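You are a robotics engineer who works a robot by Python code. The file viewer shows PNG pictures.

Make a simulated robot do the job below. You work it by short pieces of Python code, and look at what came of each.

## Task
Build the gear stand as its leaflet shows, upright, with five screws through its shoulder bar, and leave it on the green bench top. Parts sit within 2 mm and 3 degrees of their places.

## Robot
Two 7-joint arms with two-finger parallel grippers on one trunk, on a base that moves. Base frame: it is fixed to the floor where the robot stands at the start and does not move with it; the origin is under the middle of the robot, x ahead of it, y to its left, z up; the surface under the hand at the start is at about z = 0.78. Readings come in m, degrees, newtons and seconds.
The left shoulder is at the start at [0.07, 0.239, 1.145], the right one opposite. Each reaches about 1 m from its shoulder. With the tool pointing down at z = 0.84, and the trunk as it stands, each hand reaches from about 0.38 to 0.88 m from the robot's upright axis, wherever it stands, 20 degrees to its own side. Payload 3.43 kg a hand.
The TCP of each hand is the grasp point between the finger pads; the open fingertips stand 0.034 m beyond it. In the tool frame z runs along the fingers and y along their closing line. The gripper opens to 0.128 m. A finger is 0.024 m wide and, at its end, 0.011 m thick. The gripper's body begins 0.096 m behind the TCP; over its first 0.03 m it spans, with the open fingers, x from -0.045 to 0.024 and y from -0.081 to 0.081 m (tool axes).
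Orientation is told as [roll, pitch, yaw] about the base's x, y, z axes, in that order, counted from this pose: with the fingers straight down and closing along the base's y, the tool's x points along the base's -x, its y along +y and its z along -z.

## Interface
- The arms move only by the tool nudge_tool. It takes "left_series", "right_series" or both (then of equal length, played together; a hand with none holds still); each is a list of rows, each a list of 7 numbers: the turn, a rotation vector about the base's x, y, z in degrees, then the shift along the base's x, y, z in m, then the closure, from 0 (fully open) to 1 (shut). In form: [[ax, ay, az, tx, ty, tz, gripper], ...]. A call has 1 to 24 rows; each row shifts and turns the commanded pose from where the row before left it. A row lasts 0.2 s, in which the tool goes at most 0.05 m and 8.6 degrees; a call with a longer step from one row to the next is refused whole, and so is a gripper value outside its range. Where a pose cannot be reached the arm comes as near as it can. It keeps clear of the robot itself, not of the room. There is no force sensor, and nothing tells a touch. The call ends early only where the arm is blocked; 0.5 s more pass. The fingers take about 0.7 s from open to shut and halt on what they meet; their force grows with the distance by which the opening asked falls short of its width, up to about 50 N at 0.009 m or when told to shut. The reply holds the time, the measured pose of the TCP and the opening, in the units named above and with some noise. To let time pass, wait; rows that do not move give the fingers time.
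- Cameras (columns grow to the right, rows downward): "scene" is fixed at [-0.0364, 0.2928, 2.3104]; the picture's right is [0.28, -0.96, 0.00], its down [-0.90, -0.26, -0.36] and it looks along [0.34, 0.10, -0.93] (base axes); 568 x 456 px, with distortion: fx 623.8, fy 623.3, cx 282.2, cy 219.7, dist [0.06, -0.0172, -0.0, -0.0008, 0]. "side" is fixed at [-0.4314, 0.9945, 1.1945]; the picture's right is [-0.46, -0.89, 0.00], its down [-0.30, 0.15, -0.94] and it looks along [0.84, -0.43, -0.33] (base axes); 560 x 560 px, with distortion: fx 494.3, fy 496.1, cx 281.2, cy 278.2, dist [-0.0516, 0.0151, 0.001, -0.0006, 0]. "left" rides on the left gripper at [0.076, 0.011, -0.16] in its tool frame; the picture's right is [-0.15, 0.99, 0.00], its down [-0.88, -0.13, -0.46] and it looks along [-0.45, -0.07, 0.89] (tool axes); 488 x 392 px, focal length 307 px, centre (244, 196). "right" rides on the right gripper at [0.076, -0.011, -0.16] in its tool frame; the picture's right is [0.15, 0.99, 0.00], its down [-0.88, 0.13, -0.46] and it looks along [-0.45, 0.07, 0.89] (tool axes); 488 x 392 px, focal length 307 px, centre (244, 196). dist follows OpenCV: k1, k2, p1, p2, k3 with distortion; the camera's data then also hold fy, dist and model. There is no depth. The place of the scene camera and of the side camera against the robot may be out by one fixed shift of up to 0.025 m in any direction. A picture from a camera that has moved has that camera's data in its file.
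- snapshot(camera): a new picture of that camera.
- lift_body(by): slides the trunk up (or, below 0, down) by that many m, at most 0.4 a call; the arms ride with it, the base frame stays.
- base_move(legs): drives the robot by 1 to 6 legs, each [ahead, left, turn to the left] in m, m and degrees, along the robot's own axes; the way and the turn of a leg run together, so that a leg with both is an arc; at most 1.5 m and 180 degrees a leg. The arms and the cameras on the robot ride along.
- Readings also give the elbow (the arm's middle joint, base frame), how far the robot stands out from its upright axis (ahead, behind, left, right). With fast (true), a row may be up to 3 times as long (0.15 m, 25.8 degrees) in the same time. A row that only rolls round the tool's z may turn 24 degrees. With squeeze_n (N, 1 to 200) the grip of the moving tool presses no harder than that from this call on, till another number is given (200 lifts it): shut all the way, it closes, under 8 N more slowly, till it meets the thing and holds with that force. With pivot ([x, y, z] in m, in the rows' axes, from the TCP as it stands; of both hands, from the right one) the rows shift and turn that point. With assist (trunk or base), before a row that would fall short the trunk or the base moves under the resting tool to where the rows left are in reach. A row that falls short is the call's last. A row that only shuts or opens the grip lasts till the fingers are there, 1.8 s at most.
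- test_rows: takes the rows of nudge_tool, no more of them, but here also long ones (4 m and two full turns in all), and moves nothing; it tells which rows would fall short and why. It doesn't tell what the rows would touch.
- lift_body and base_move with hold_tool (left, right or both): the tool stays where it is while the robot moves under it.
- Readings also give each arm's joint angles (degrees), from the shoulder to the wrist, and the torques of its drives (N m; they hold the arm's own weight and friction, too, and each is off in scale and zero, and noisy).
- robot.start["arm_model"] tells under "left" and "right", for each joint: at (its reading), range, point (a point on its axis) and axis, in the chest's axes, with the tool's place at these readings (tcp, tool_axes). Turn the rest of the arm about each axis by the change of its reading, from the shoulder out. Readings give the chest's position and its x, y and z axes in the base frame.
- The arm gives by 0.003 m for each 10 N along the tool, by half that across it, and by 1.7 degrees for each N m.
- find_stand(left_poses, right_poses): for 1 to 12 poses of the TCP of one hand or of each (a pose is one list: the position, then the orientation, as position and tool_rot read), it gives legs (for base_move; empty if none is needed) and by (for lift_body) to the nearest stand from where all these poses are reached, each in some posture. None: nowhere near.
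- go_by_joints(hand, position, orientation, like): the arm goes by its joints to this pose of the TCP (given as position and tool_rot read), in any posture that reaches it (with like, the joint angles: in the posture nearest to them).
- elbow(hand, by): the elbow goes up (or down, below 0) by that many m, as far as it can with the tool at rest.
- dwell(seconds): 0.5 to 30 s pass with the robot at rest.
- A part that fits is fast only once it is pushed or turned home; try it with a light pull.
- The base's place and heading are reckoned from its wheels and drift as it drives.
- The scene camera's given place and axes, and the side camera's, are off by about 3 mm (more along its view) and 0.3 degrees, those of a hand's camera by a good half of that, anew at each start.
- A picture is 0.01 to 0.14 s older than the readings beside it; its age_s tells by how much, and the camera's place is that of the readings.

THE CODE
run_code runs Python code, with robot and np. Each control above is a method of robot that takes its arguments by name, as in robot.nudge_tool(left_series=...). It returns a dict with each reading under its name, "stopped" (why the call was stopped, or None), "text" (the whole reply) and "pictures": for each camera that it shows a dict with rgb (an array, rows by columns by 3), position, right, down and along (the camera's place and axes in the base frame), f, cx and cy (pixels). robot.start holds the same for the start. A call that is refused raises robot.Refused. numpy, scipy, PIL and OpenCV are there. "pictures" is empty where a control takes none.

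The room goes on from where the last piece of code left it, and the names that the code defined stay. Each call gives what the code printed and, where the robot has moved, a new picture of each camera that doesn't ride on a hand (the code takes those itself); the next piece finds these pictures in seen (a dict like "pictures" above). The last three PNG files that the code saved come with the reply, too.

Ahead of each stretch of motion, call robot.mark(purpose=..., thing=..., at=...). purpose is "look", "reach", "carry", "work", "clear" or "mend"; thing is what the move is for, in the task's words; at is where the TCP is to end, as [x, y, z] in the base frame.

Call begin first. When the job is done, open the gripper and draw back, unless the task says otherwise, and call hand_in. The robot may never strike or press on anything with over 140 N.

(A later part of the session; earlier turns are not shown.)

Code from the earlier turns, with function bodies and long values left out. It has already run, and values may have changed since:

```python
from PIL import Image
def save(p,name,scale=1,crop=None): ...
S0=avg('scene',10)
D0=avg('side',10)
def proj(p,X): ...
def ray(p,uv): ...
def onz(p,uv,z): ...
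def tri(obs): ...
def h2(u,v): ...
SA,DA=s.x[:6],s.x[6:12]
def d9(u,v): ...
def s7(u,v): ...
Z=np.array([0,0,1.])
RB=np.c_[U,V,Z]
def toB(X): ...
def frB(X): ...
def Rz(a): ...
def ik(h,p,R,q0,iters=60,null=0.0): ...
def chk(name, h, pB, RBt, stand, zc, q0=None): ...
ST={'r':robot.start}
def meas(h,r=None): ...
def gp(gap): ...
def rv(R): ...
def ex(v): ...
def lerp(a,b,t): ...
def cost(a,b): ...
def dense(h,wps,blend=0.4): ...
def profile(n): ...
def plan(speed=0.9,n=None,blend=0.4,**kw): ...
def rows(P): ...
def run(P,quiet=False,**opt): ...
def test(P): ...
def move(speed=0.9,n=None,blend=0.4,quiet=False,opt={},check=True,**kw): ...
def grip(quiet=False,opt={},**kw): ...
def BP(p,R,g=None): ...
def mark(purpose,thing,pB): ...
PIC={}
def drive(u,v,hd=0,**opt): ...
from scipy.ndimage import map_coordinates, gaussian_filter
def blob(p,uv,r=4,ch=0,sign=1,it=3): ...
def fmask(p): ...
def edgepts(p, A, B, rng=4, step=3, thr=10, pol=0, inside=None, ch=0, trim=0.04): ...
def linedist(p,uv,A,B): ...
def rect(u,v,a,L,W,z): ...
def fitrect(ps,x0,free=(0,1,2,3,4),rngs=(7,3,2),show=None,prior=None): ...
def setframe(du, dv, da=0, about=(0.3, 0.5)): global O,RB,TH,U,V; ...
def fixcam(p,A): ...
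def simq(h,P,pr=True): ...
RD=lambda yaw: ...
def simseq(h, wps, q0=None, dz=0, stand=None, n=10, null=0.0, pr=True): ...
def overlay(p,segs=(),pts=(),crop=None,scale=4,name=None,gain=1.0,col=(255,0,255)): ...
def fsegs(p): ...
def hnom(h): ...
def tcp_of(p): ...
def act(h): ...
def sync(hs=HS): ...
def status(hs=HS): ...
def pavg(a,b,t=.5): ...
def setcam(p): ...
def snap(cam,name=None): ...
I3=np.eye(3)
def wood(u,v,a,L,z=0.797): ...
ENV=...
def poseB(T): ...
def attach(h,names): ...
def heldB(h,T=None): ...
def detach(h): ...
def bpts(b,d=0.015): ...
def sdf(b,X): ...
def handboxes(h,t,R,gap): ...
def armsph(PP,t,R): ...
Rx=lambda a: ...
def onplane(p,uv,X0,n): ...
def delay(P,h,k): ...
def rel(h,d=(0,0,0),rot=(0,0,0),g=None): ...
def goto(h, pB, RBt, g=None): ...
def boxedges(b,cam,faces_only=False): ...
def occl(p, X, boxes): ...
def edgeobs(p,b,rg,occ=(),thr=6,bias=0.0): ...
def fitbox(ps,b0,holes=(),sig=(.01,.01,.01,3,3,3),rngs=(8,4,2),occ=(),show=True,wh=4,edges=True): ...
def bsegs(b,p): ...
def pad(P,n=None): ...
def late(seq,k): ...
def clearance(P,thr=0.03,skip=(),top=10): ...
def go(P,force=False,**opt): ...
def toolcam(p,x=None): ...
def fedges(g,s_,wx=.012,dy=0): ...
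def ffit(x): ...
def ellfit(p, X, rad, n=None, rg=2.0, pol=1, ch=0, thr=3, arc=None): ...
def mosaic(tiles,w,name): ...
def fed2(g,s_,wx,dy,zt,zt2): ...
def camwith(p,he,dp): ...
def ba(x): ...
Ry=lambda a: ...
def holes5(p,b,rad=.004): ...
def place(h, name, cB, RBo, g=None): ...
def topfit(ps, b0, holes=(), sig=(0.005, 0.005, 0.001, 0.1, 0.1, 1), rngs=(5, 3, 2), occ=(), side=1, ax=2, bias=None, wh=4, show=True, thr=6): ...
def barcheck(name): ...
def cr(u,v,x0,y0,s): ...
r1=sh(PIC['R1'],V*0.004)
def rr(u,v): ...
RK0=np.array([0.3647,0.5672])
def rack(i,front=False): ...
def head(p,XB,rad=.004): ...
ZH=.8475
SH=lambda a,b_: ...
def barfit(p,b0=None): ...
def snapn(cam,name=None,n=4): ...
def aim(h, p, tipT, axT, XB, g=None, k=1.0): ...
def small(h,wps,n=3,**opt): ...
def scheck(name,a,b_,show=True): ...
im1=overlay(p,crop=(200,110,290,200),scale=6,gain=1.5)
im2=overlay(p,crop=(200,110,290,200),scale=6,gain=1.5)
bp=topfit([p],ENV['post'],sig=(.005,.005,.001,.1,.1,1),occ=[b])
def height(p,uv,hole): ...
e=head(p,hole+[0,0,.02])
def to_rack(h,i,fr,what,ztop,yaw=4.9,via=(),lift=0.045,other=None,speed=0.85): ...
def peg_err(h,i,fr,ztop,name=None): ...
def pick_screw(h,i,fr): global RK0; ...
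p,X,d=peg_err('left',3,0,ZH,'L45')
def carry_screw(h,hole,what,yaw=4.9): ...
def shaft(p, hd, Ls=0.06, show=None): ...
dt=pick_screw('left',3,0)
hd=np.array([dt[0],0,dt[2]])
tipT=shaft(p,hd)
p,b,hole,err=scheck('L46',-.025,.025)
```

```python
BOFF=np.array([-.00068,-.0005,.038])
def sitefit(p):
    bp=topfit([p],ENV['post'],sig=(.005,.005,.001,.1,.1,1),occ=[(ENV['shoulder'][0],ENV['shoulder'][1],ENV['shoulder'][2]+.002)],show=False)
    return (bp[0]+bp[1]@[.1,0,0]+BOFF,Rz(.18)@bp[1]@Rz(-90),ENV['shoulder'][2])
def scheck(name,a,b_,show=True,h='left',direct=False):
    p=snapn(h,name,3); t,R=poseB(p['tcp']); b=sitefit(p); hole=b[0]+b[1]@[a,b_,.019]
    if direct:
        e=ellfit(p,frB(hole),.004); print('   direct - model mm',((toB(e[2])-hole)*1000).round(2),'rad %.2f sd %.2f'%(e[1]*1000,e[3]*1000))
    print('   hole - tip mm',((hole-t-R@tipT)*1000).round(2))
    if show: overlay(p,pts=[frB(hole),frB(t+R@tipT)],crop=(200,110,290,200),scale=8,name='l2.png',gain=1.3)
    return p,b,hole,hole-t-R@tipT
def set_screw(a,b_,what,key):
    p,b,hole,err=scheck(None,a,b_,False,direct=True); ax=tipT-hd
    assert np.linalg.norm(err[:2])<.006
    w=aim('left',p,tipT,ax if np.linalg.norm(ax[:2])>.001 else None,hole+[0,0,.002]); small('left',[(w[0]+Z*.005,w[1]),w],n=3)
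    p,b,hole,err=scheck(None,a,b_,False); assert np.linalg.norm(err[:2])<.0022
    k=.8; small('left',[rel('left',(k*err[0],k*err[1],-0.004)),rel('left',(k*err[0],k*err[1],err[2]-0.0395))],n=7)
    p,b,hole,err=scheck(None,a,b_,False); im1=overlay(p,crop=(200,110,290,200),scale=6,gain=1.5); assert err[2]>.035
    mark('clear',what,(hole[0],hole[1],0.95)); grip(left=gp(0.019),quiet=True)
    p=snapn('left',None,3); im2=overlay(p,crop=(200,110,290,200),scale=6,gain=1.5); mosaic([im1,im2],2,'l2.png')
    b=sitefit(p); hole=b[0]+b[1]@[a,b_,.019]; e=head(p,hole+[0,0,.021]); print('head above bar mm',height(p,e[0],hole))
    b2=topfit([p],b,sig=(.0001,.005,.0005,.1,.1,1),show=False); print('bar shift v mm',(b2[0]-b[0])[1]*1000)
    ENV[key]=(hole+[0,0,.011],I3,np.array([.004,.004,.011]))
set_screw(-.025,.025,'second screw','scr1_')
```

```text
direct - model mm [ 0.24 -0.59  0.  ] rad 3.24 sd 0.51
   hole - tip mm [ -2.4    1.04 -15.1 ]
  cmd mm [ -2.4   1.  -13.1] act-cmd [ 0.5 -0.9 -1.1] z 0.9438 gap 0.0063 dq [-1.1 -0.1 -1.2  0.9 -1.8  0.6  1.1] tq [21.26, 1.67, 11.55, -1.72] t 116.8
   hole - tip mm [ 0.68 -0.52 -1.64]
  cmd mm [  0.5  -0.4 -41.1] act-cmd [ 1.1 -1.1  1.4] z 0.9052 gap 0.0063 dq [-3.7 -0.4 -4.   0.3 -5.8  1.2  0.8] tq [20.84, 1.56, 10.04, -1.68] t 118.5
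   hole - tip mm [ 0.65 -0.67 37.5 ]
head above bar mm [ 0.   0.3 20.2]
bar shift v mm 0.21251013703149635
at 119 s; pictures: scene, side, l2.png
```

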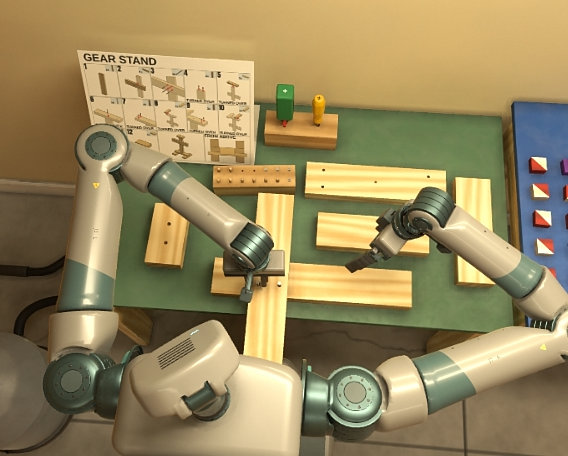

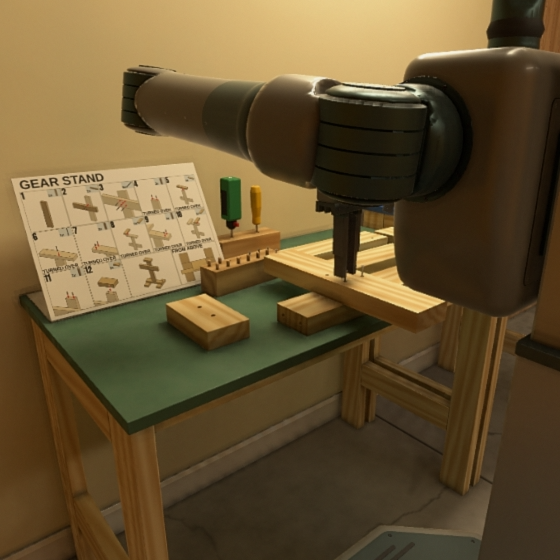

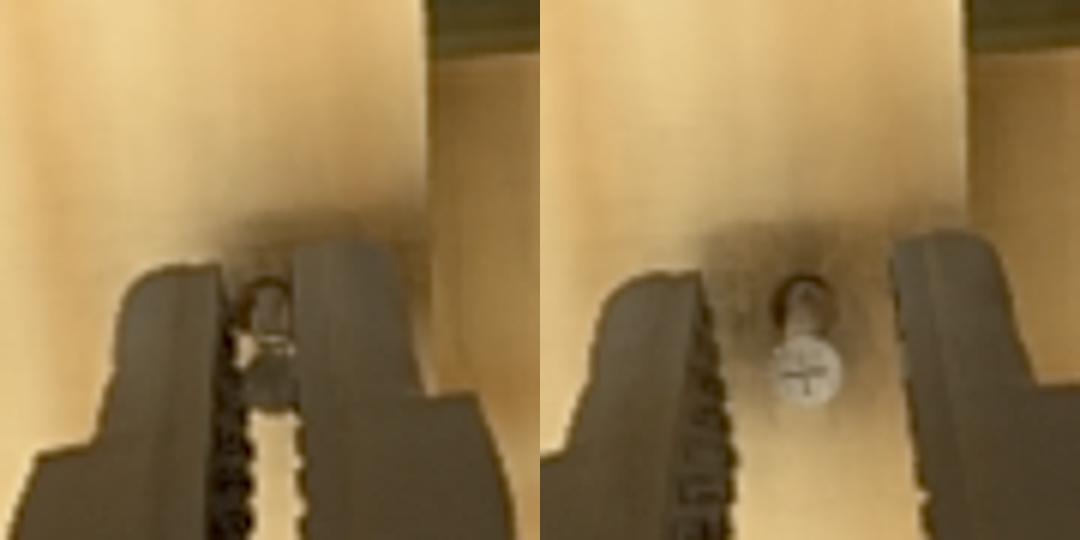

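```python
def one_screw(i,a,b_,what,key):
    global hd,tipT
    to_rack('left',i,0,what,ZH)
    dt=pick_screw('left',i,0); hd=np.array([dt[0],0,dt[2]])
    carry_screw('left',SH(a,b_)+[-.0008,.0012,0],what+' into the shoulder bar')
    p=snapn('left',None,3); tipT=shaft(p,hd); overlay(p,pts=[frB(poseB(p['tcp'])[0]+poseB(p['tcp'])[1]@tipT)],crop=(200,110,290,200),scale=6,name='l.png',gain=1.3)
    assert np.linalg.norm((tipT-hd)[:2])<.0035
    set_screw(a,b_,what,key)
one_screw(2,0,0,'third screw','scr2_')
```

```text
left q min [ 92.   9. -97.  77.  91. -88.  72.] max [100.  14. -93. 130.  98. -81. 126.] end [ 92.   9. -97.  77.  94. -84.  72.] err 0.0000 elbow end [0.2  0.93 1.16]
near (of 11): l.tip~pegB2_ 0.010@11; l.tip~pegB1_ 0.012@11; l.tip~scr1_ 0.014@1; l.tip~pegF2_ 0.016@11; l.tip~pegF3_ 0.016@11; l.tip~pegF1_ 0.017@11; l.tip~rack 0.019@11; l.tip~scr0_ 0.029@1
test: 11 rows: every row is in reach
t 121.9 rows 11
left B [0.3616 0.6287 0.8934] rpyB [-0.2  0.1  4.7] gap 0.0194 | act-cmd mm [ 1.6 -0.   1.4] deg [-0.16  0.08 -0.17] rd-act [-0.8 -0.1 -0.8]
   q [92.2, 9.3, -95.9, 77.3, 93.3, -84.8, 72.9] tq [28.71, 1.89, 12.58, -1.36, 0.1, -0.05, -0.11] elb [0.2  0.93 1.16]
head [0.361  0.6292 0.8475] rad 3.90 sd 0.06 in tool mm [ 0.5  0.6 45.9]
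  cmd mm [ -0.6   0.4 -18.7] act-cmd [ 0.2 -0.7 -0.3] z 0.8730 gap 0.0194 dq [-0.3 -0.1 -2.   0.2  0.1  2.2  0.1] tq [29.15, 1.72, 12.65, -1.46] t 123.2
head [0.3598 0.6289 0.8475] rad 3.97 sd 0.07 in tool mm [-0.3  0.5 25.5]
gap 0.0062
left q min [ 92.   7. -98.  76.  93. -91.  72.] max [106.  12. -89. 123. 105. -82. 120.] end [103.   7. -93. 123. 100. -82. 120.] err 0.0000 elbow end [0.19 0.91 1.24]
near (of 13): l.tip~pegF2_ 0.015@1; l.tip~pegB1_ 0.017@1; l.tip~rack 0.018@1; l.tip~pegF3_ 0.018@1; l.tip~pegF1_ 0.020@1
test: 13 rows: every row is in reach
t 127.6 rows 13
left B [0.0786 0.5934 0.9598] rpyB [0.  0.2 4.7] gap 0.0062 | act-cmd mm [-0.3 -2.3  1.8] deg [ 0.    0.21 -0.15] rd-act [-0.8 -0.8  0.1]
   q [102.4, 6.5, -92.5, 123.1, 99.7, -82.3, 120.7] tq [22.18, 2.76, 12.38, -2.57, 0.14, -0.03, -0.08] elb [0.19 0.91 1.24]
tip in tool mm [ 0.   1.2 85.5] score 166
   direct - model mm [ 0.33 -1.03  0.  ] rad 3.15 sd 0.57
   hole - tip mm [  1.24  -0.67 -18.59]
  cmd mm [  0.4   0.9 -16.6] act-cmd [ 0.1 -0.6 -0.1] z 0.9413 gap 0.0062 dq [-1.6  0.5 -1.6  1.3 -3.3  1.2  1. ] tq [22.22, 3.19, 12.02, -1.71] t 128.7
   hole - tip mm [-0.   -1.17 -0.41]
  cmd mm [ -0.   -0.9 -39.9] act-cmd [-0.1 -1.5  1.6] z 0.9031 gap 0.0062 dq [-3.4 -0.6 -3.4  0.  -5.1  1.4  0.8] tq [20.61, 0.99, 9.33, -1.83] t 130.6
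   hole - tip mm [-0.37 -0.21 37.64]
head above bar mm [-0.  -0.2 23.6]
bar shift v mm 0.24477333242156618
at 131 s; pictures: scene, side, l.png, l2.png
```

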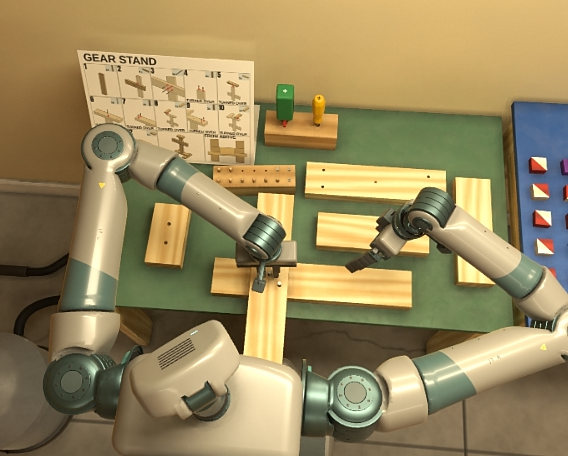

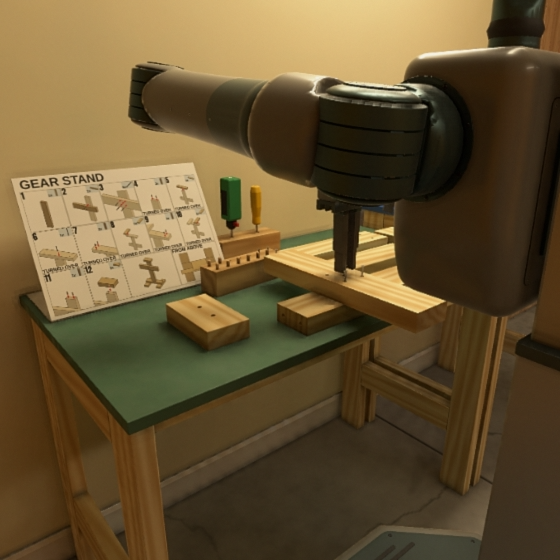

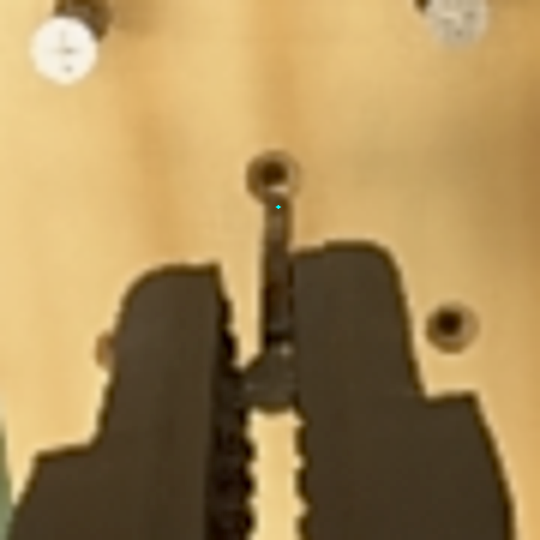

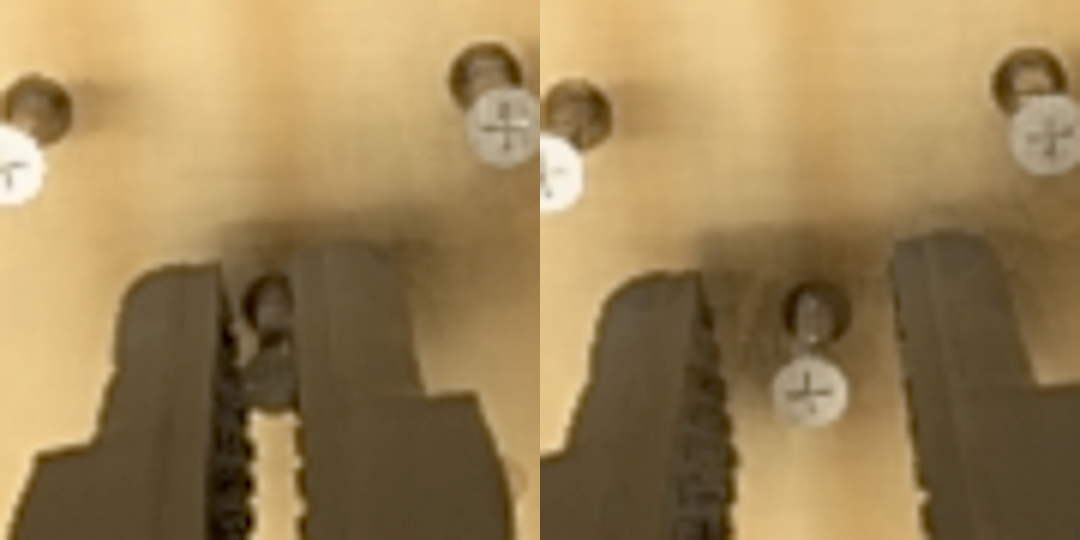

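```python
one_screw(1,.025,-.025,'fourth screw','scr3_')
```

```text
left q min [ 93.   5. -98.  72.  91. -87.  72.] max [101.  11. -94. 125.  98. -79. 122.] end [ 93.   5. -98.  72.  95. -83.  72.] err 0.0000 elbow end [0.2  0.89 1.16]
near (of 11): l.tip~pegB1_ 0.010@11; l.tip~scr1_ 0.011@1; l.tip~scr2_ 0.012@1; l.tip~pegB0_ 0.012@11; l.tip~scr0_ 0.013@1; l.tip~pegF1_ 0.017@11; l.tip~pegF2_ 0.017@11; l.tip~pegF0_ 0.018@11; l.tip~rack 0.019@11; l.tip~shoulder 0.029@1
test: 11 rows: every row is in reach
t 133.9 rows 11
left B [0.3601 0.5982 0.893 ] rpyB [0.1 0.3 4.7] gap 0.0193 | act-cmd mm [-3.1 -1.   1. ] deg [ 0.11  0.31 -0.25] rd-act [ 0.9 -0.5 -0.3]
   q [92.7, 5.0, -97.3, 73.3, 94.6, -84.0, 72.9] tq [29.39, 2.11, 12.43, -1.64, 0.12, -0.05, -0.05] elb [0.2  0.9  1.17]
head [0.362  0.5984 0.8475] rad 3.93 sd 0.07 in tool mm [-2.2  0.  45.5]
  cmd mm [  1.9   0.3 -18.3] act-cmd [-1.7 -0.1 -0.8] z 0.8729 gap 0.0193 dq [-1.6 -0.2 -0.6 -1.  -1.3  1.  -0.6] tq [29.23, 1.0, 12.5, -1.86] t 135.1
head [0.3621 0.5992 0.8475] rad 3.97 sd 0.05 in tool mm [ 1.2 -0.1 25.4]
gap 0.006
left q min [ 91.   5. -98.  71.  93. -91.  71.] max [104.   9. -90. 117. 104. -83. 116.] end [101.   5. -93. 117.  99. -83. 116.] err 0.0001 elbow end [0.2  0.89 1.23]
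near (of 13): l.tip~pegB0_ 0.015@1; l.tip~rack 0.017@1; l.tip~pegF1_ 0.018@1; l.tip~pegF2_ 0.021@1; l.tip~pegF0_ 0.023@1
test: 13 rows: every row is in reach
t 139.5 rows 13
left B [0.1026 0.5703 0.9566] rpyB [ 0.1 -0.   4.7] gap 0.006 | act-cmd mm [-1.4 -0.6 -1.4] deg [ 0.09 -0.04 -0.2 ] rd-act [-0.4 -1.1  0.2]
   q [102.5, 4.4, -93.6, 117.0, 99.8, -82.1, 116.5] tq [22.76, 3.96, 12.32, -1.99, 0.1, -0.07, -0.09] elb [0.19 0.89 1.23]
tip in tool mm [ 3.9  1.5 85.4] score 153
   direct - model mm [ 0.5  -0.09  0.  ] rad 3.72 sd 0.57
   hole - tip mm [  5.23  -1.79 -16.03]
  cmd mm [  1.2   0.2 -13.9] act-cmd [-0.7 -0.5 -0.7] z 0.9434 gap 0.006 dq [-0.6  0.2 -1.4  2.3 -4.5  1.4  2.5] tq [22.49, 2.72, 12.29, -2.23] t 140.5
   hole - tip mm [-0.12 -0.67 -2.49]
  cmd mm [ -0.1  -0.5 -42. ] act-cmd [-1.1 -1.5  1.7] z 0.9038 gap 0.006 dq [-2.7 -0.9 -3.9  0.  -4.5  2.4  1.1] tq [22.27, 1.31, 11.6, -2.25] t 142.2
   hole - tip mm [ 0.72  0.98 37.45]
head above bar mm [-0.  -0.1 21.6]
bar shift v mm 0.3179317877445298
at 143 s; pictures: scene, side, l.png, l2.png
```

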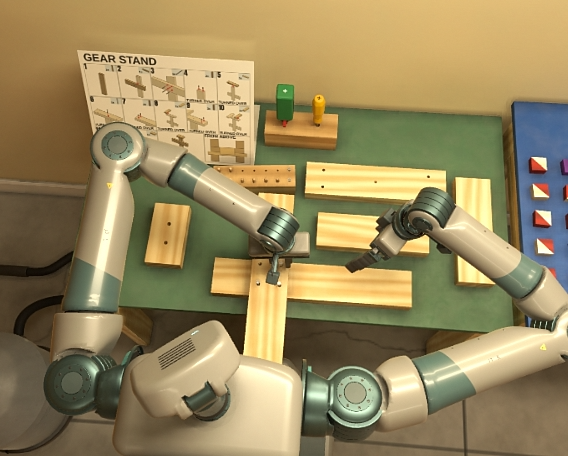

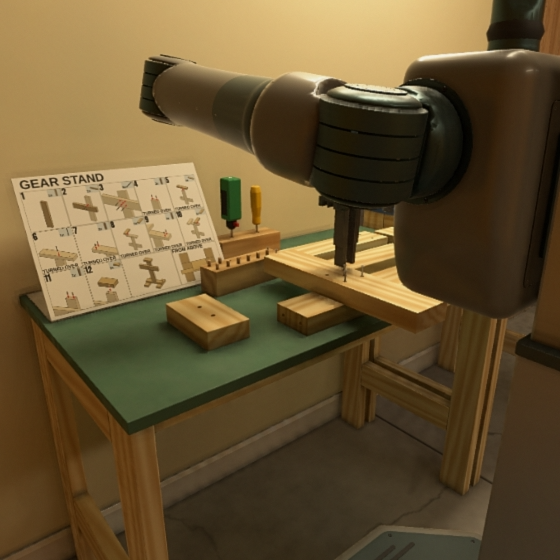

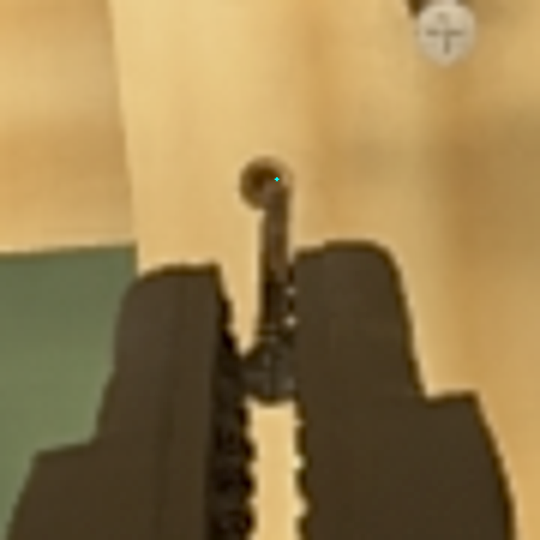

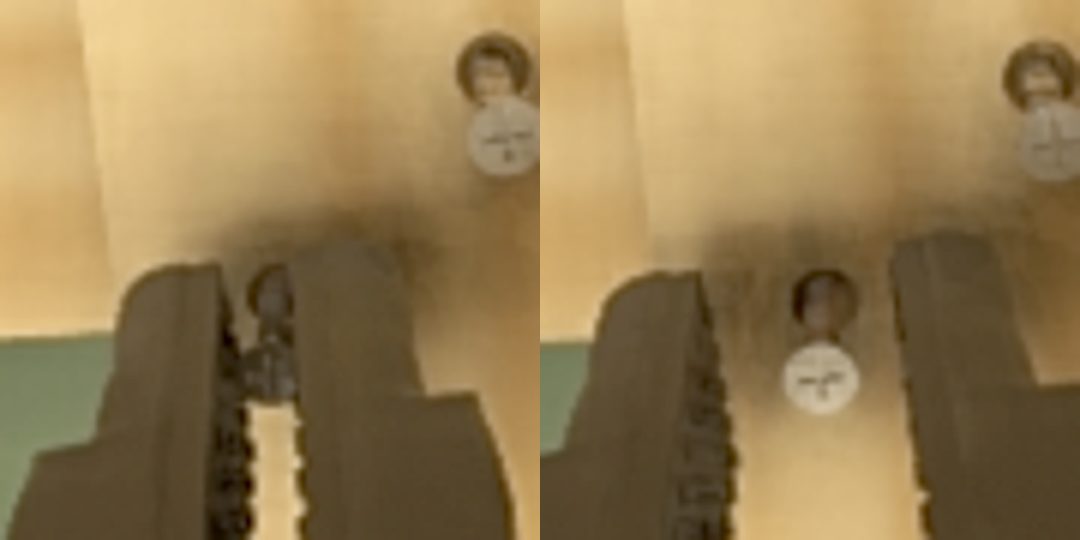

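```python
def carry_screw(h,hole,what,yaw=4.9):
    mark('carry',what,(hole[0],hole[1],0.905))
    go(plan(speed=0.8,**{h:[rel(h,(0,0,0.05)),rel(h,(0,0,0.135)),BP((hole[0]+.002,hole[1],1.015),RD(yaw)),BP((hole[0]+.002,hole[1],0.966),RD(yaw))]}))
one_screw(0,.025,.025,'fifth screw','scr4_')
```

```text
left q min [ 94.   1. -99.  68.  90. -86.  71.] max [102.   7. -96. 119. 100. -78. 120.] end [ 94.   1. -99.  68.  97. -83.  71.] err 0.0001 elbow end [0.2  0.86 1.17]
near (of 10): l.tip~pegB0_ 0.010@10; l.tip~scr3_ 0.012@1; l.tip~scr2_ 0.013@1; l.tip~pegF0_ 0.016@10; l.tip~pegF1_ 0.016@10; l.tip~rack 0.019@10
test: 10 rows: every row is in reach
t 145.4 rows 10
left B [0.3645 0.571  0.8904] rpyB [ 0.2 -0.2  5.1] gap 0.0192 | act-cmd mm [-0.4  2.3 -1.6] deg [ 0.22 -0.14  0.18] rd-act [0.  0.4 0.3]
   q [93.5, 0.9, -98.9, 68.7, 96.1, -83.0, 72.5] tq [29.17, 2.29, 11.64, -1.82, 0.13, -0.08, -0.03] elb [0.2  0.87 1.17]
head [0.3652 0.5696 0.8475] rad 3.93 sd 0.08 in tool mm [-0.4 -1.7 42.8]
  cmd mm [  0.7  -1.5 -15.7] act-cmd [-1.8  0.4 -0. ] z 0.8763 gap 0.0192 dq [-1.2 -0.4 -0.4 -0.4 -1.   0.9  0.2] tq [29.43, 1.07, 12.15, -1.95] t 146.6
head [0.365  0.5698 0.8475] rad 3.96 sd 0.07 in tool mm [-1.2  1.9 28.8]
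  cmd mm [0.7 1.2 0. ] act-cmd [-1.7  0.  -1.2] z 0.8752 gap 0.0192 dq [-0.1  0.   0.  -0.1  0.   0.  -0.2] tq [29.25, 2.42, 12.53, -2.38] t 147.2
head [0.3652 0.5701 0.8475] rad 3.93 sd 0.06 in tool mm [-0.6  1.5 27.7]
gap 0.0062
left q min [ 92.   1. -99.  67.  95. -90.  71.] max [107.  13. -91. 123. 106. -82. 115.] end [104.  12. -94. 123. 101. -82. 115.] err 0.0001 elbow end [0.19 0.95 1.24]
near (of 13): l.tip~pegF0_ 0.017@1; l.tip~rack 0.020@1; l.tip~pegF1_ 0.020@1
test: 13 rows: every row is in reach
t 151.9 rows 13
left B [0.1058 0.6208 0.9649] rpyB [ 0.3 -0.1  5. ] gap 0.0062 | act-cmd mm [ 0.1 -0.1 -1.1] deg [ 0.33 -0.07  0.1 ] rd-act [0.5 0.4 0.1]
   q [104.3, 11.2, -94.3, 122.7, 100.9, -81.5, 115.5] tq [22.4, 1.9, 11.92, -2.67, 0.16, -0.14, -0.11] elb [0.19 0.94 1.25]
tip in tool mm [ 0.6  1.7 87.7] score 213
   direct - model mm [ 0.96 -0.78  0.  ] rad 3.28 sd 0.44
   hole - tip mm [ -0.43  -3.35 -21.8 ]
  cmd mm [ -2.3  -0.5 -19.8] act-cmd [-1.5 -2.1 -1.5] z 0.9447 gap 0.0062 dq [-1.9  0.4 -1.3  2.1 -4.5  2.2  2.1] tq [22.46, 1.83, 11.93, -2.01] t 152.9
   hole - tip mm [ 0.66  2.19 -1.67]
Traceback (most recent call last):
  File "code66", line 5, in <module>
    one_screw(0,.025,.025,'fifth screw','scr4_')
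    ~~~~~~~~~^^^^^^^^^^^^^^^^^^^^^^^^^^^^^^^^^^^
  File "code64", line 9, in one_screw
    set_screw(a,b_,what,key)
    ~~~~~~~~~^^^^^^^^^^^^^^^
  File "code63", line 17, in set_screw
    p,b,hole,err=scheck(None,a,b_,False); assert np.linalg.norm(err[:2])<.0022
                                                 ^^^^^^^^^^^^^^^^^^^^^^^^^^^^^
AssertionError
at 153 s; pictures: scene, side, l.png
```

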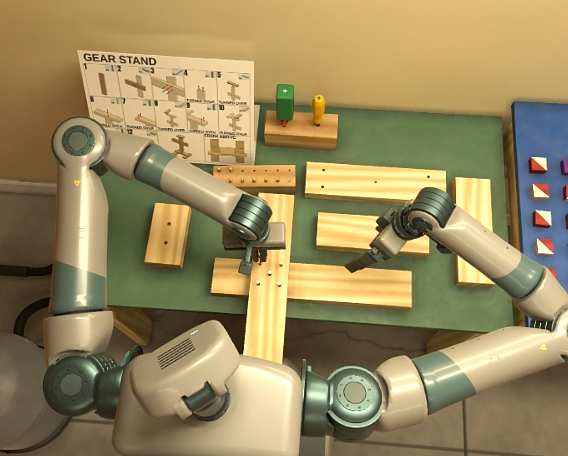

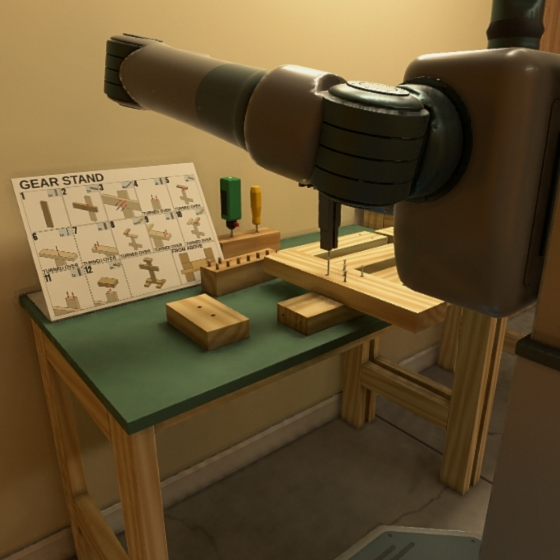

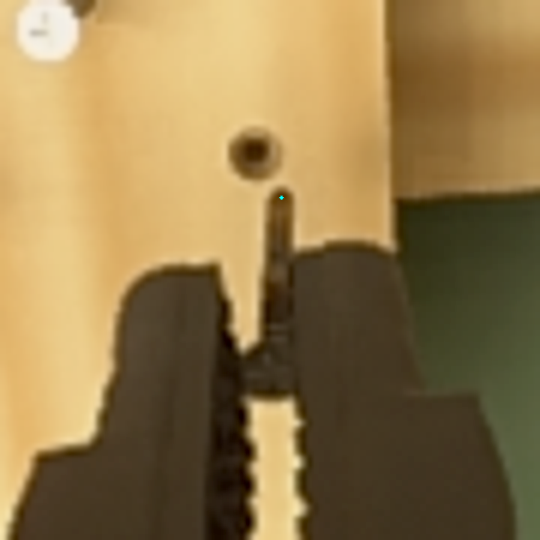

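```python
small('left',[rel('left',(0.0005,0.0016,-0.0005)),rel('left',(0.0005,0.0016,-0.005))],n=3)
p,b,hole,err=scheck(None,.025,.025,False); assert np.linalg.norm(err[:2])<.002
k=.8; small('left',[rel('left',(k*err[0],k*err[1],-0.004)),rel('left',(k*err[0],k*err[1],err[2]-0.0395))],n=6)
p,b,hole,err=scheck(None,.025,.025,False); im1=overlay(p,crop=(200,110,290,200),scale=6,gain=1.5); assert err[2]>.035
mark('clear','fifth screw',(hole[0],hole[1],0.95)); grip(left=gp(0.019),quiet=True)
p=snapn('left','L50',3); save(p,'l.png',2)
b=sitefit(p); hole=b[0]+b[1]@[.025,.025,.019]; e=head(p,hole+[0,0,.021]); print('head above bar mm',height(p,e[0],hole))
b2=topfit([p],b,sig=(.0001,.005,.0005,.1,.1,1),show=True)
ENV['scr4_']=(hole+[0,0,.011],I3,np.array([.004,.004,.011]))
```

```text
cmd mm [ 0.5  1.6 -5. ] act-cmd [-0.3 -1.4 -1.7] z 0.9396 gap 0.0062 dq [-0.5  0.4 -0.4  0.2 -0.7  0.2 -0.1] tq [22.76, 2.86, 12.18, -1.99] t 153.8
   hole - tip mm [-0.47 -0.13  3.31]
  cmd mm [ -0.4  -0.1 -36.2] act-cmd [-0.4 -0.4  1.9] z 0.9069 gap 0.0062 dq [-3.  -0.3 -2.8  0.6 -4.7  1.3  1.1] tq [20.33, 2.21, 8.52, -1.11] t 155.6
   hole - tip mm [ 0.05 -0.48 36.35]
head above bar mm [ 0.1  0.4 20.1]
face [0.0789 0.5943 0.8362] d mm [-0.   0.2 -0. ] deg [ 0.    0.01 -0.1 ] bias 0.24 med px 0.04 edges [(0, 41), (2, 82)]
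at 156 s; pictures: scene, side, l.png
```

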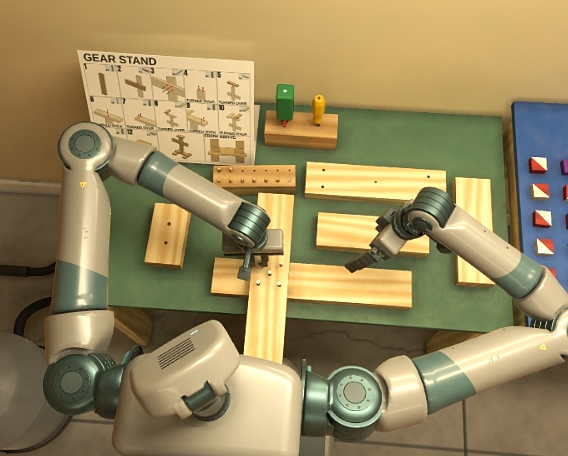

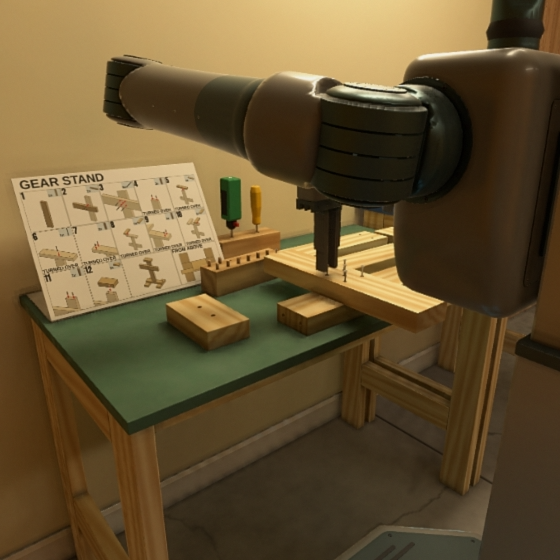

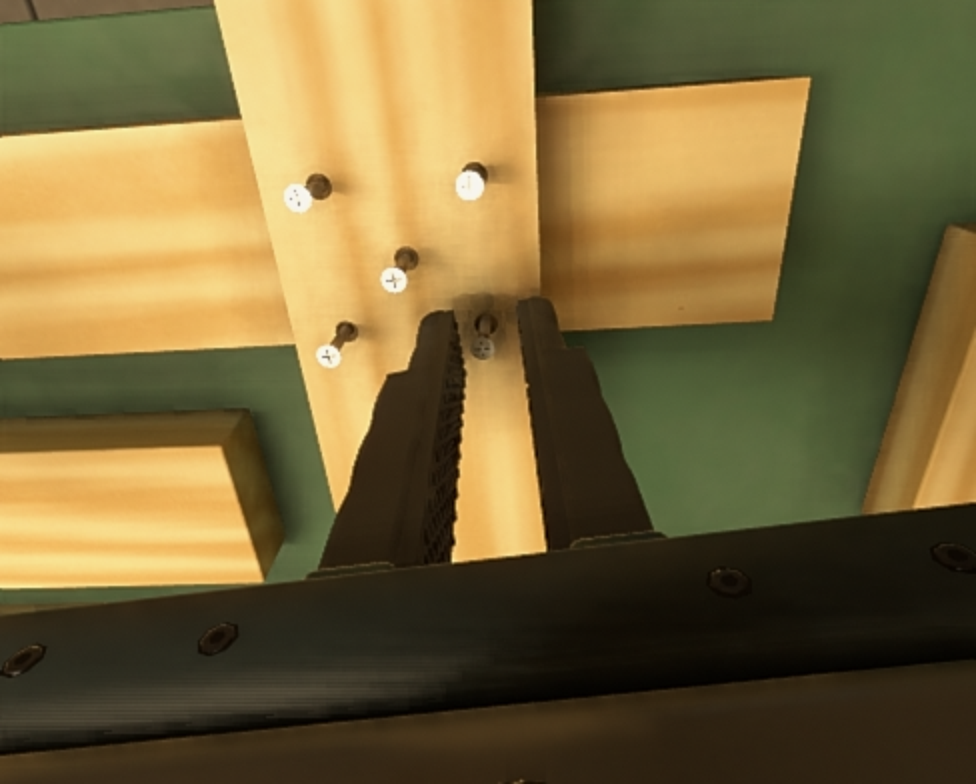

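```python
mark('reach','green cordless screwdriver',(0.4945,0.588,0.957))
Pl=plan(left=[rel('left',(0,0,0.05)),BP((0.09,0.73,0.96),Rx(-25)@RD(-50),0.3),BP((0.08,0.715,0.905),Rx(-45)@RD(-90),0.0)],speed=0.9)['left']
Pr=plan(right=[BP((0.30,0.50,0.98),RD(10),gp(0.08)),BP((0.42,0.588,0.957),RD(0),gp(0.08))],speed=0.9)['right']
go(pad({'left':Pl,'right':late(Pr,4)}))
save(snapn('left','L51'),'l.png',2); save(snapn('right','R51'),'r.png',2)
```

```text
left q min [ 81.  12. -99. 125.  78. -79.  -2.] max [103.  54. -91. 142.  96. -41. 118.] end [ 81.  54. -96. 142.  78. -41.  -2.] err 0.0125 elbow end [0.05 1.22 1.1 ]
right q min [  76.   14.  -78.   68.   84. -103.    7.] max [ 88.  70. -62. 131. 106. -87.  57.] end [  88.   14.  -78.   68.   84. -100.   53.] err 0.0001 elbow end [0.19 0.34 1.14]
near (of 16): l.tip~scr4_ 0.016@1; l.tip~scr2_ 0.018@1
test: 16 rows: left hand would fall short: row 12 (row 12: joint 4 at its end (1 is at the shoulder); short by 0.009 m and 7.0 degrees; another posture of the arm reaches the last pose; with assist the robot looks for a place from which the rows are in reach)
Traceback (most recent call last):
  File "code68", line 5, in <module>
    go(pad({'left':Pl,'right':late(Pr,4)}))
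    ~~^^^^^^^^^^^^^^^^^^^^^^^^^^^^^^^^^^^^^
  File "code32", line 36, in go
    raise RuntimeError('not run')
RuntimeError: not run
at 156 s; pictures: scene, side
```

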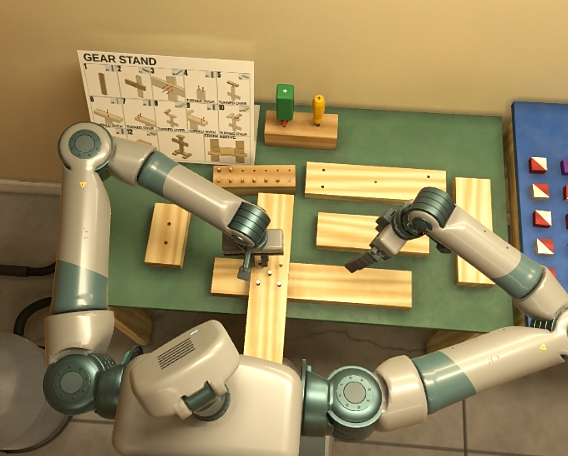

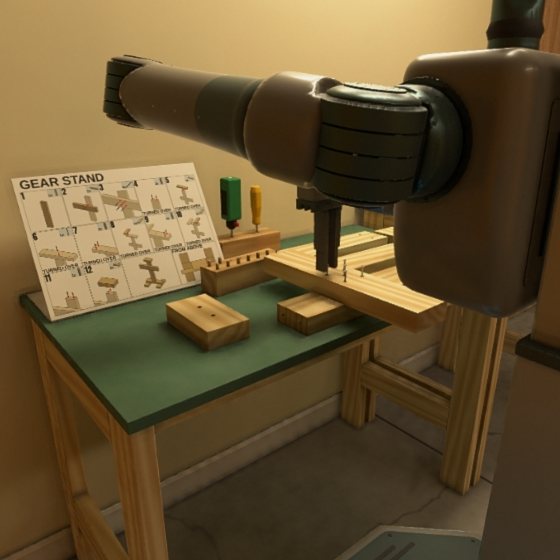

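```python
LV=Rz(-15)@Rx(-45)@RD(-90)
Pl=plan(left=[rel('left',(0,0,0.05)),BP((0.12,0.72,0.96),Rz(-8)@Rx(-25)@RD(-50),0.3),BP((0.112,0.715,0.905),LV,0.0)],speed=0.9)['left']
go(pad({'left':Pl,'right':late(Pr,4)}))
save(snapn('left','L51'),'l.png',2); save(snapn('right','R51'),'r.png',2)
```

```text
left q min [ 76.  12. -99. 125.  91. -79. -33.] max [103.  51. -86. 135. 102. -51. 118.] end [ 76.  51. -86. 130. 102. -51. -33.] err 0.0000 elbow end [0.06 1.2  1.08]
right q min [  76.   14.  -78.   68.   84. -103.    7.] max [ 88.  70. -62. 131. 106. -87.  57.] end [  88.   14.  -78.   68.   84. -100.   53.] err 0.0001 elbow end [0.19 0.34 1.14]
near (of 18): l.tip~scr4_ 0.016@1; l.tip~scr2_ 0.017@1
test: 18 rows: every row is in reach
t 161.2 rows 18
left B [0.1102 0.7145 0.9049] rpyB [   0.1  -45.2 -105. ] gap 0.1262 | act-cmd mm [-1.8 -0.5 -0.1] deg [-0.24  0.02  0.08] rd-act [ 0.2 -0.4  1.6]
   q [75.2, 50.2, -85.4, 131.5, 99.9, -50.6, -31.5] tq [18.78, 3.67, 11.62, -0.29, 0.39, 0.39, -0.1] elb [0.07 1.2  1.07]
right B [0.4203 0.5883 0.9568] rpyB [ 0.  -0.1  0.2] gap 0.0801 | act-cmd mm [ 0.3  0.3 -0.2] deg [ 0.   -0.1   0.16] rd-act [ 0.1 -1.2  0. ]
   q [89.1, 14.8, -79.9, 69.6, 85.4, -98.7, 53.9] tq [30.26, 0.36, 9.74, 0.93, -0.08, -0.04, -0.16] elb [0.19 0.34 1.15]
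at 161 s; pictures: scene, side, l.png, r.png
```

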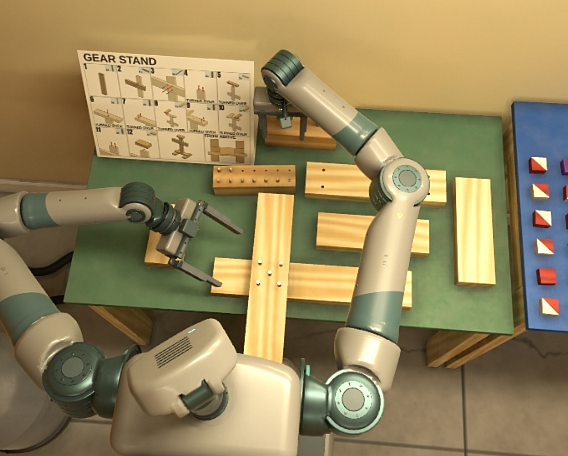

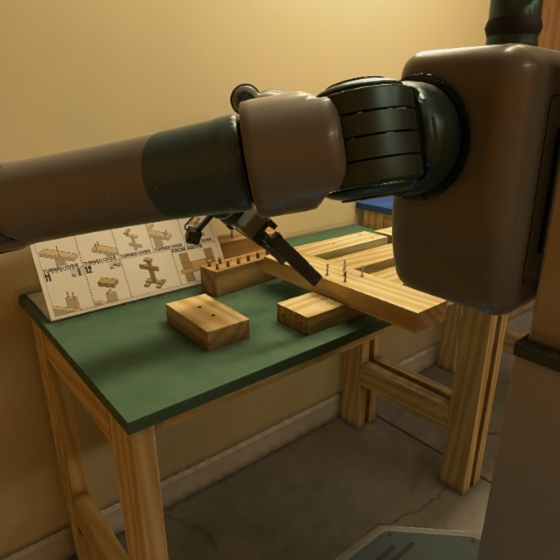

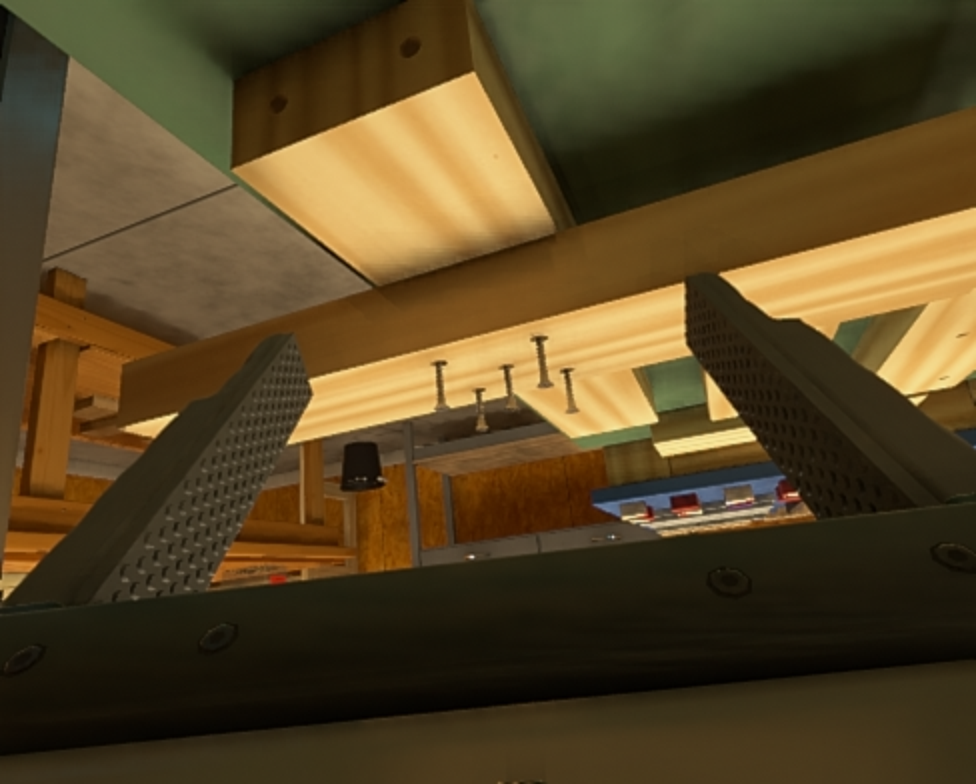

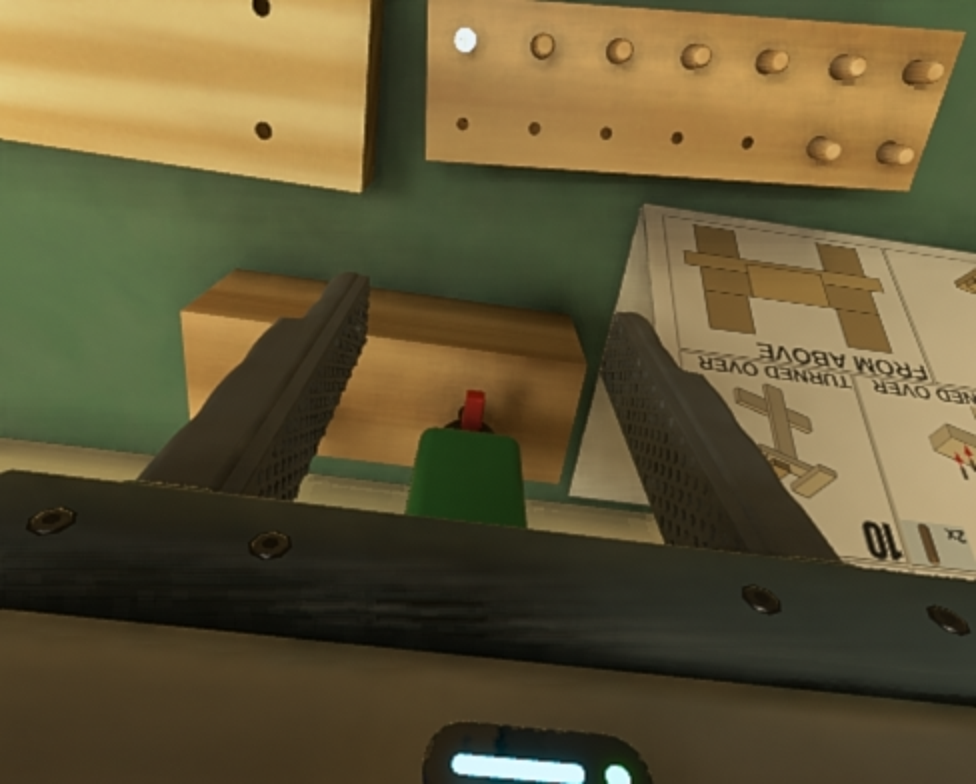

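```python
p=PIC['R51']; Sx=fixcam(S0,SA); Dx=fixcam(D0,DA)
print('red tip',toB(tri([(p,h2(475,394)),(Dx,d9(432,540)),(Sx,s7(591,393))])[0]),tri([(p,h2(475,394)),(Dx,d9(432,540)),(Sx,s7(591,393))])[1])
print('hole',toB(tri([(Dx,d9(377,650)),(r1,rr(906,262))])[0]),'top',toB(tri([(Sx,s7(595,146)),(Dx,d9(363,112))])[0]))
bd=(np.array([.4945,.588,.954]),Rz(0),np.array([.021,.019,.054]))
ims=[overlay(p,bsegs(bd,p),crop=(195,180,275,270),scale=8),overlay(Dx,bsegs(bd,Dx),crop=(190,165,270,255),scale=8)]
mosaic(ims,2,'m.png')
mosaic([overlay(Sx,bsegs(bd,Sx),crop=(250,70,330,160),scale=8),overlay(r1,bsegs(bd,r1),crop=(230,190,310,280),scale=8)],2,'m2.png')
```

```text
red tip [0.4653 0.5886 0.8886] [0.0009, 0.0005, 0.001]
hole [0.4958 0.5889 0.8502] top [0.4946 0.5883 1.0072]
at 161 s; pictures: m.png, m2.png
```

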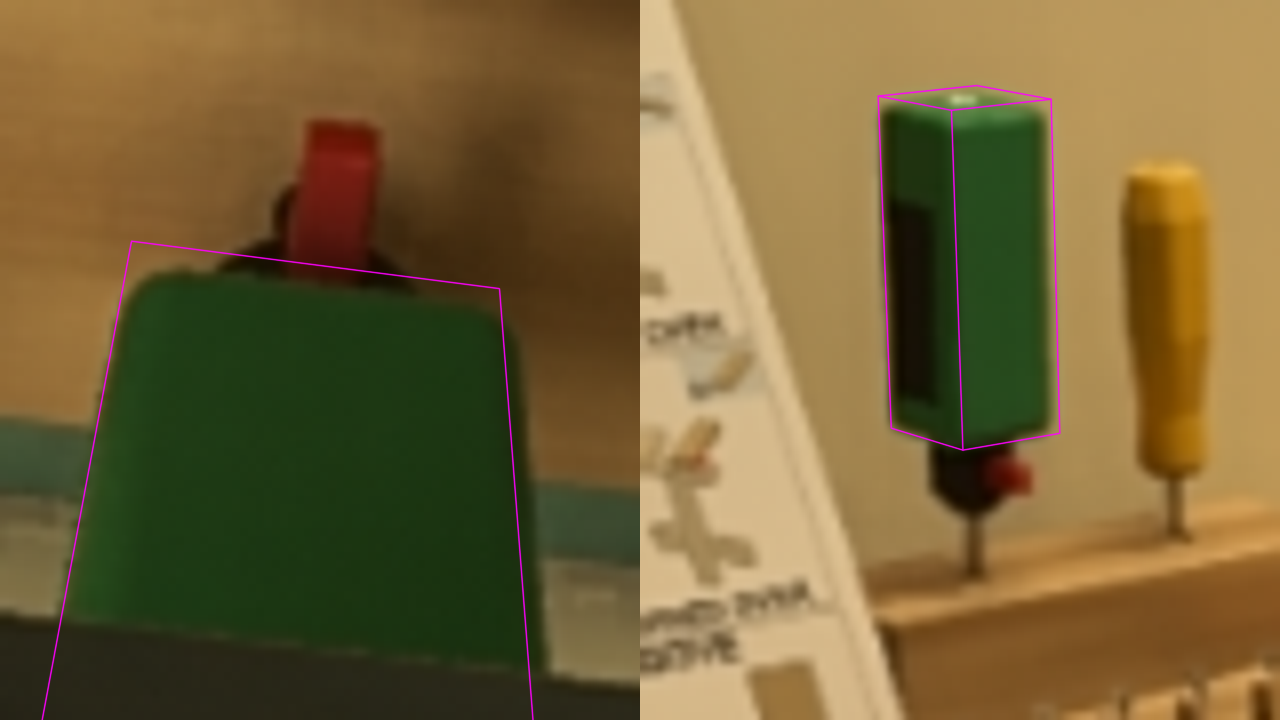

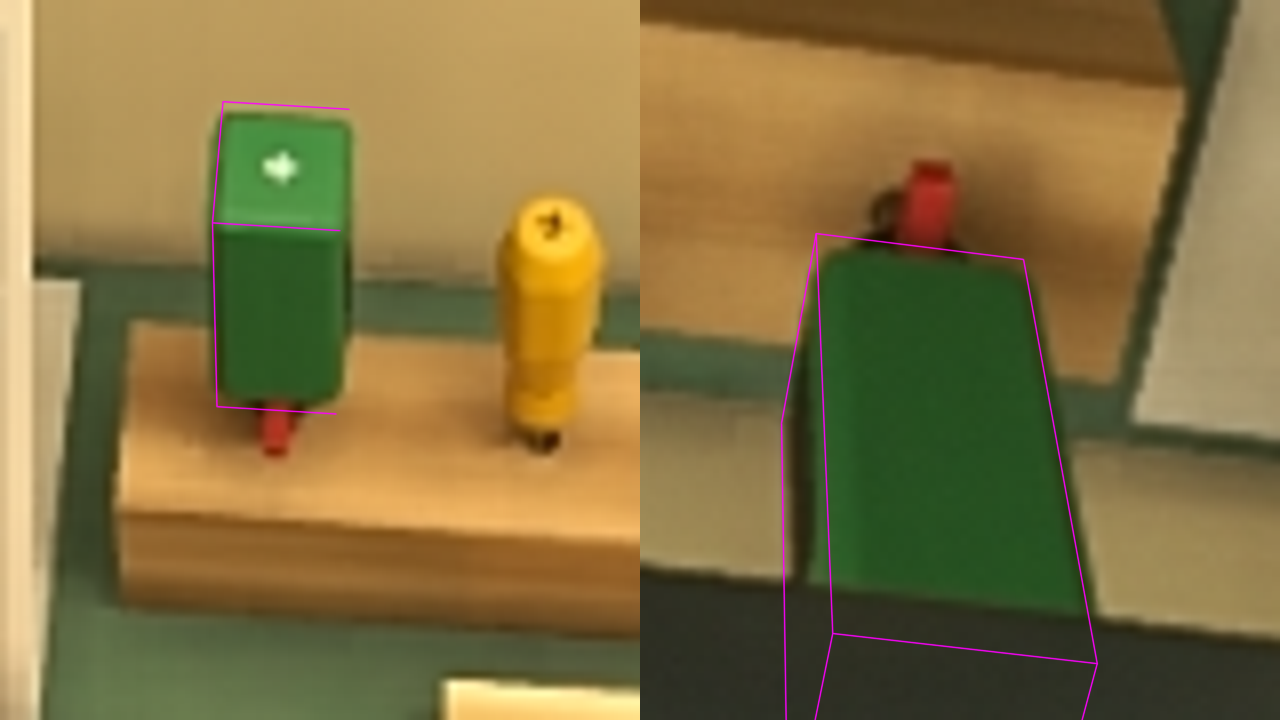

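```python
ENV['green']=(np.array([.4955,.5888,.954]),I3,np.array([.02,.02,.054]))
go(plan(right=[goto('right',(0.4945,0.5888,0.957),RD(0))],speed=0.6))
p=snapn('right','R52'); im1=overlay(p,bsegs(ENV['green'],p),crop=(170,110,320,270),scale=5,gain=1.3); Image.fromarray(im1).save('r.png')
```

```text
right q min [ 89.   3. -81.  39.  84. -99.  35.] max [ 91.  14. -80.  68.  85. -96.  53.] end [ 91.   3. -81.  39.  84. -96.  35.] err 0.0001 elbow end [0.2  0.42 1.16]
near (of 4): r.body~leaflet 0.008@4; r.fin~yellow 0.013@3; r.tip~yellow 0.019@3; r.tip~green 0.020@4; r.fin~green 0.020@4; r.fin~leaflet 0.020@4; r.tip~leaflet 0.025@4
test: 4 rows: every row is in reach
t 162.6 rows 4
right B [0.4941 0.5889 0.9564] rpyB [ 0.1  0.1 -0.4] gap 0.0801 | act-cmd mm [-0.1  0.4 -0.8] deg [ 0.13  0.01 -0.21] rd-act [-0.2 -0.2  1.7]
   q [90.7, 4.3, -79.9, 41.3, 82.9, -97.0, 36.6] tq [33.62, 0.05, 6.7, 1.28, -0.13, -0.07, -0.12] elb [0.2  0.42 1.16]
at 163 s; pictures: scene, side, r.png
```

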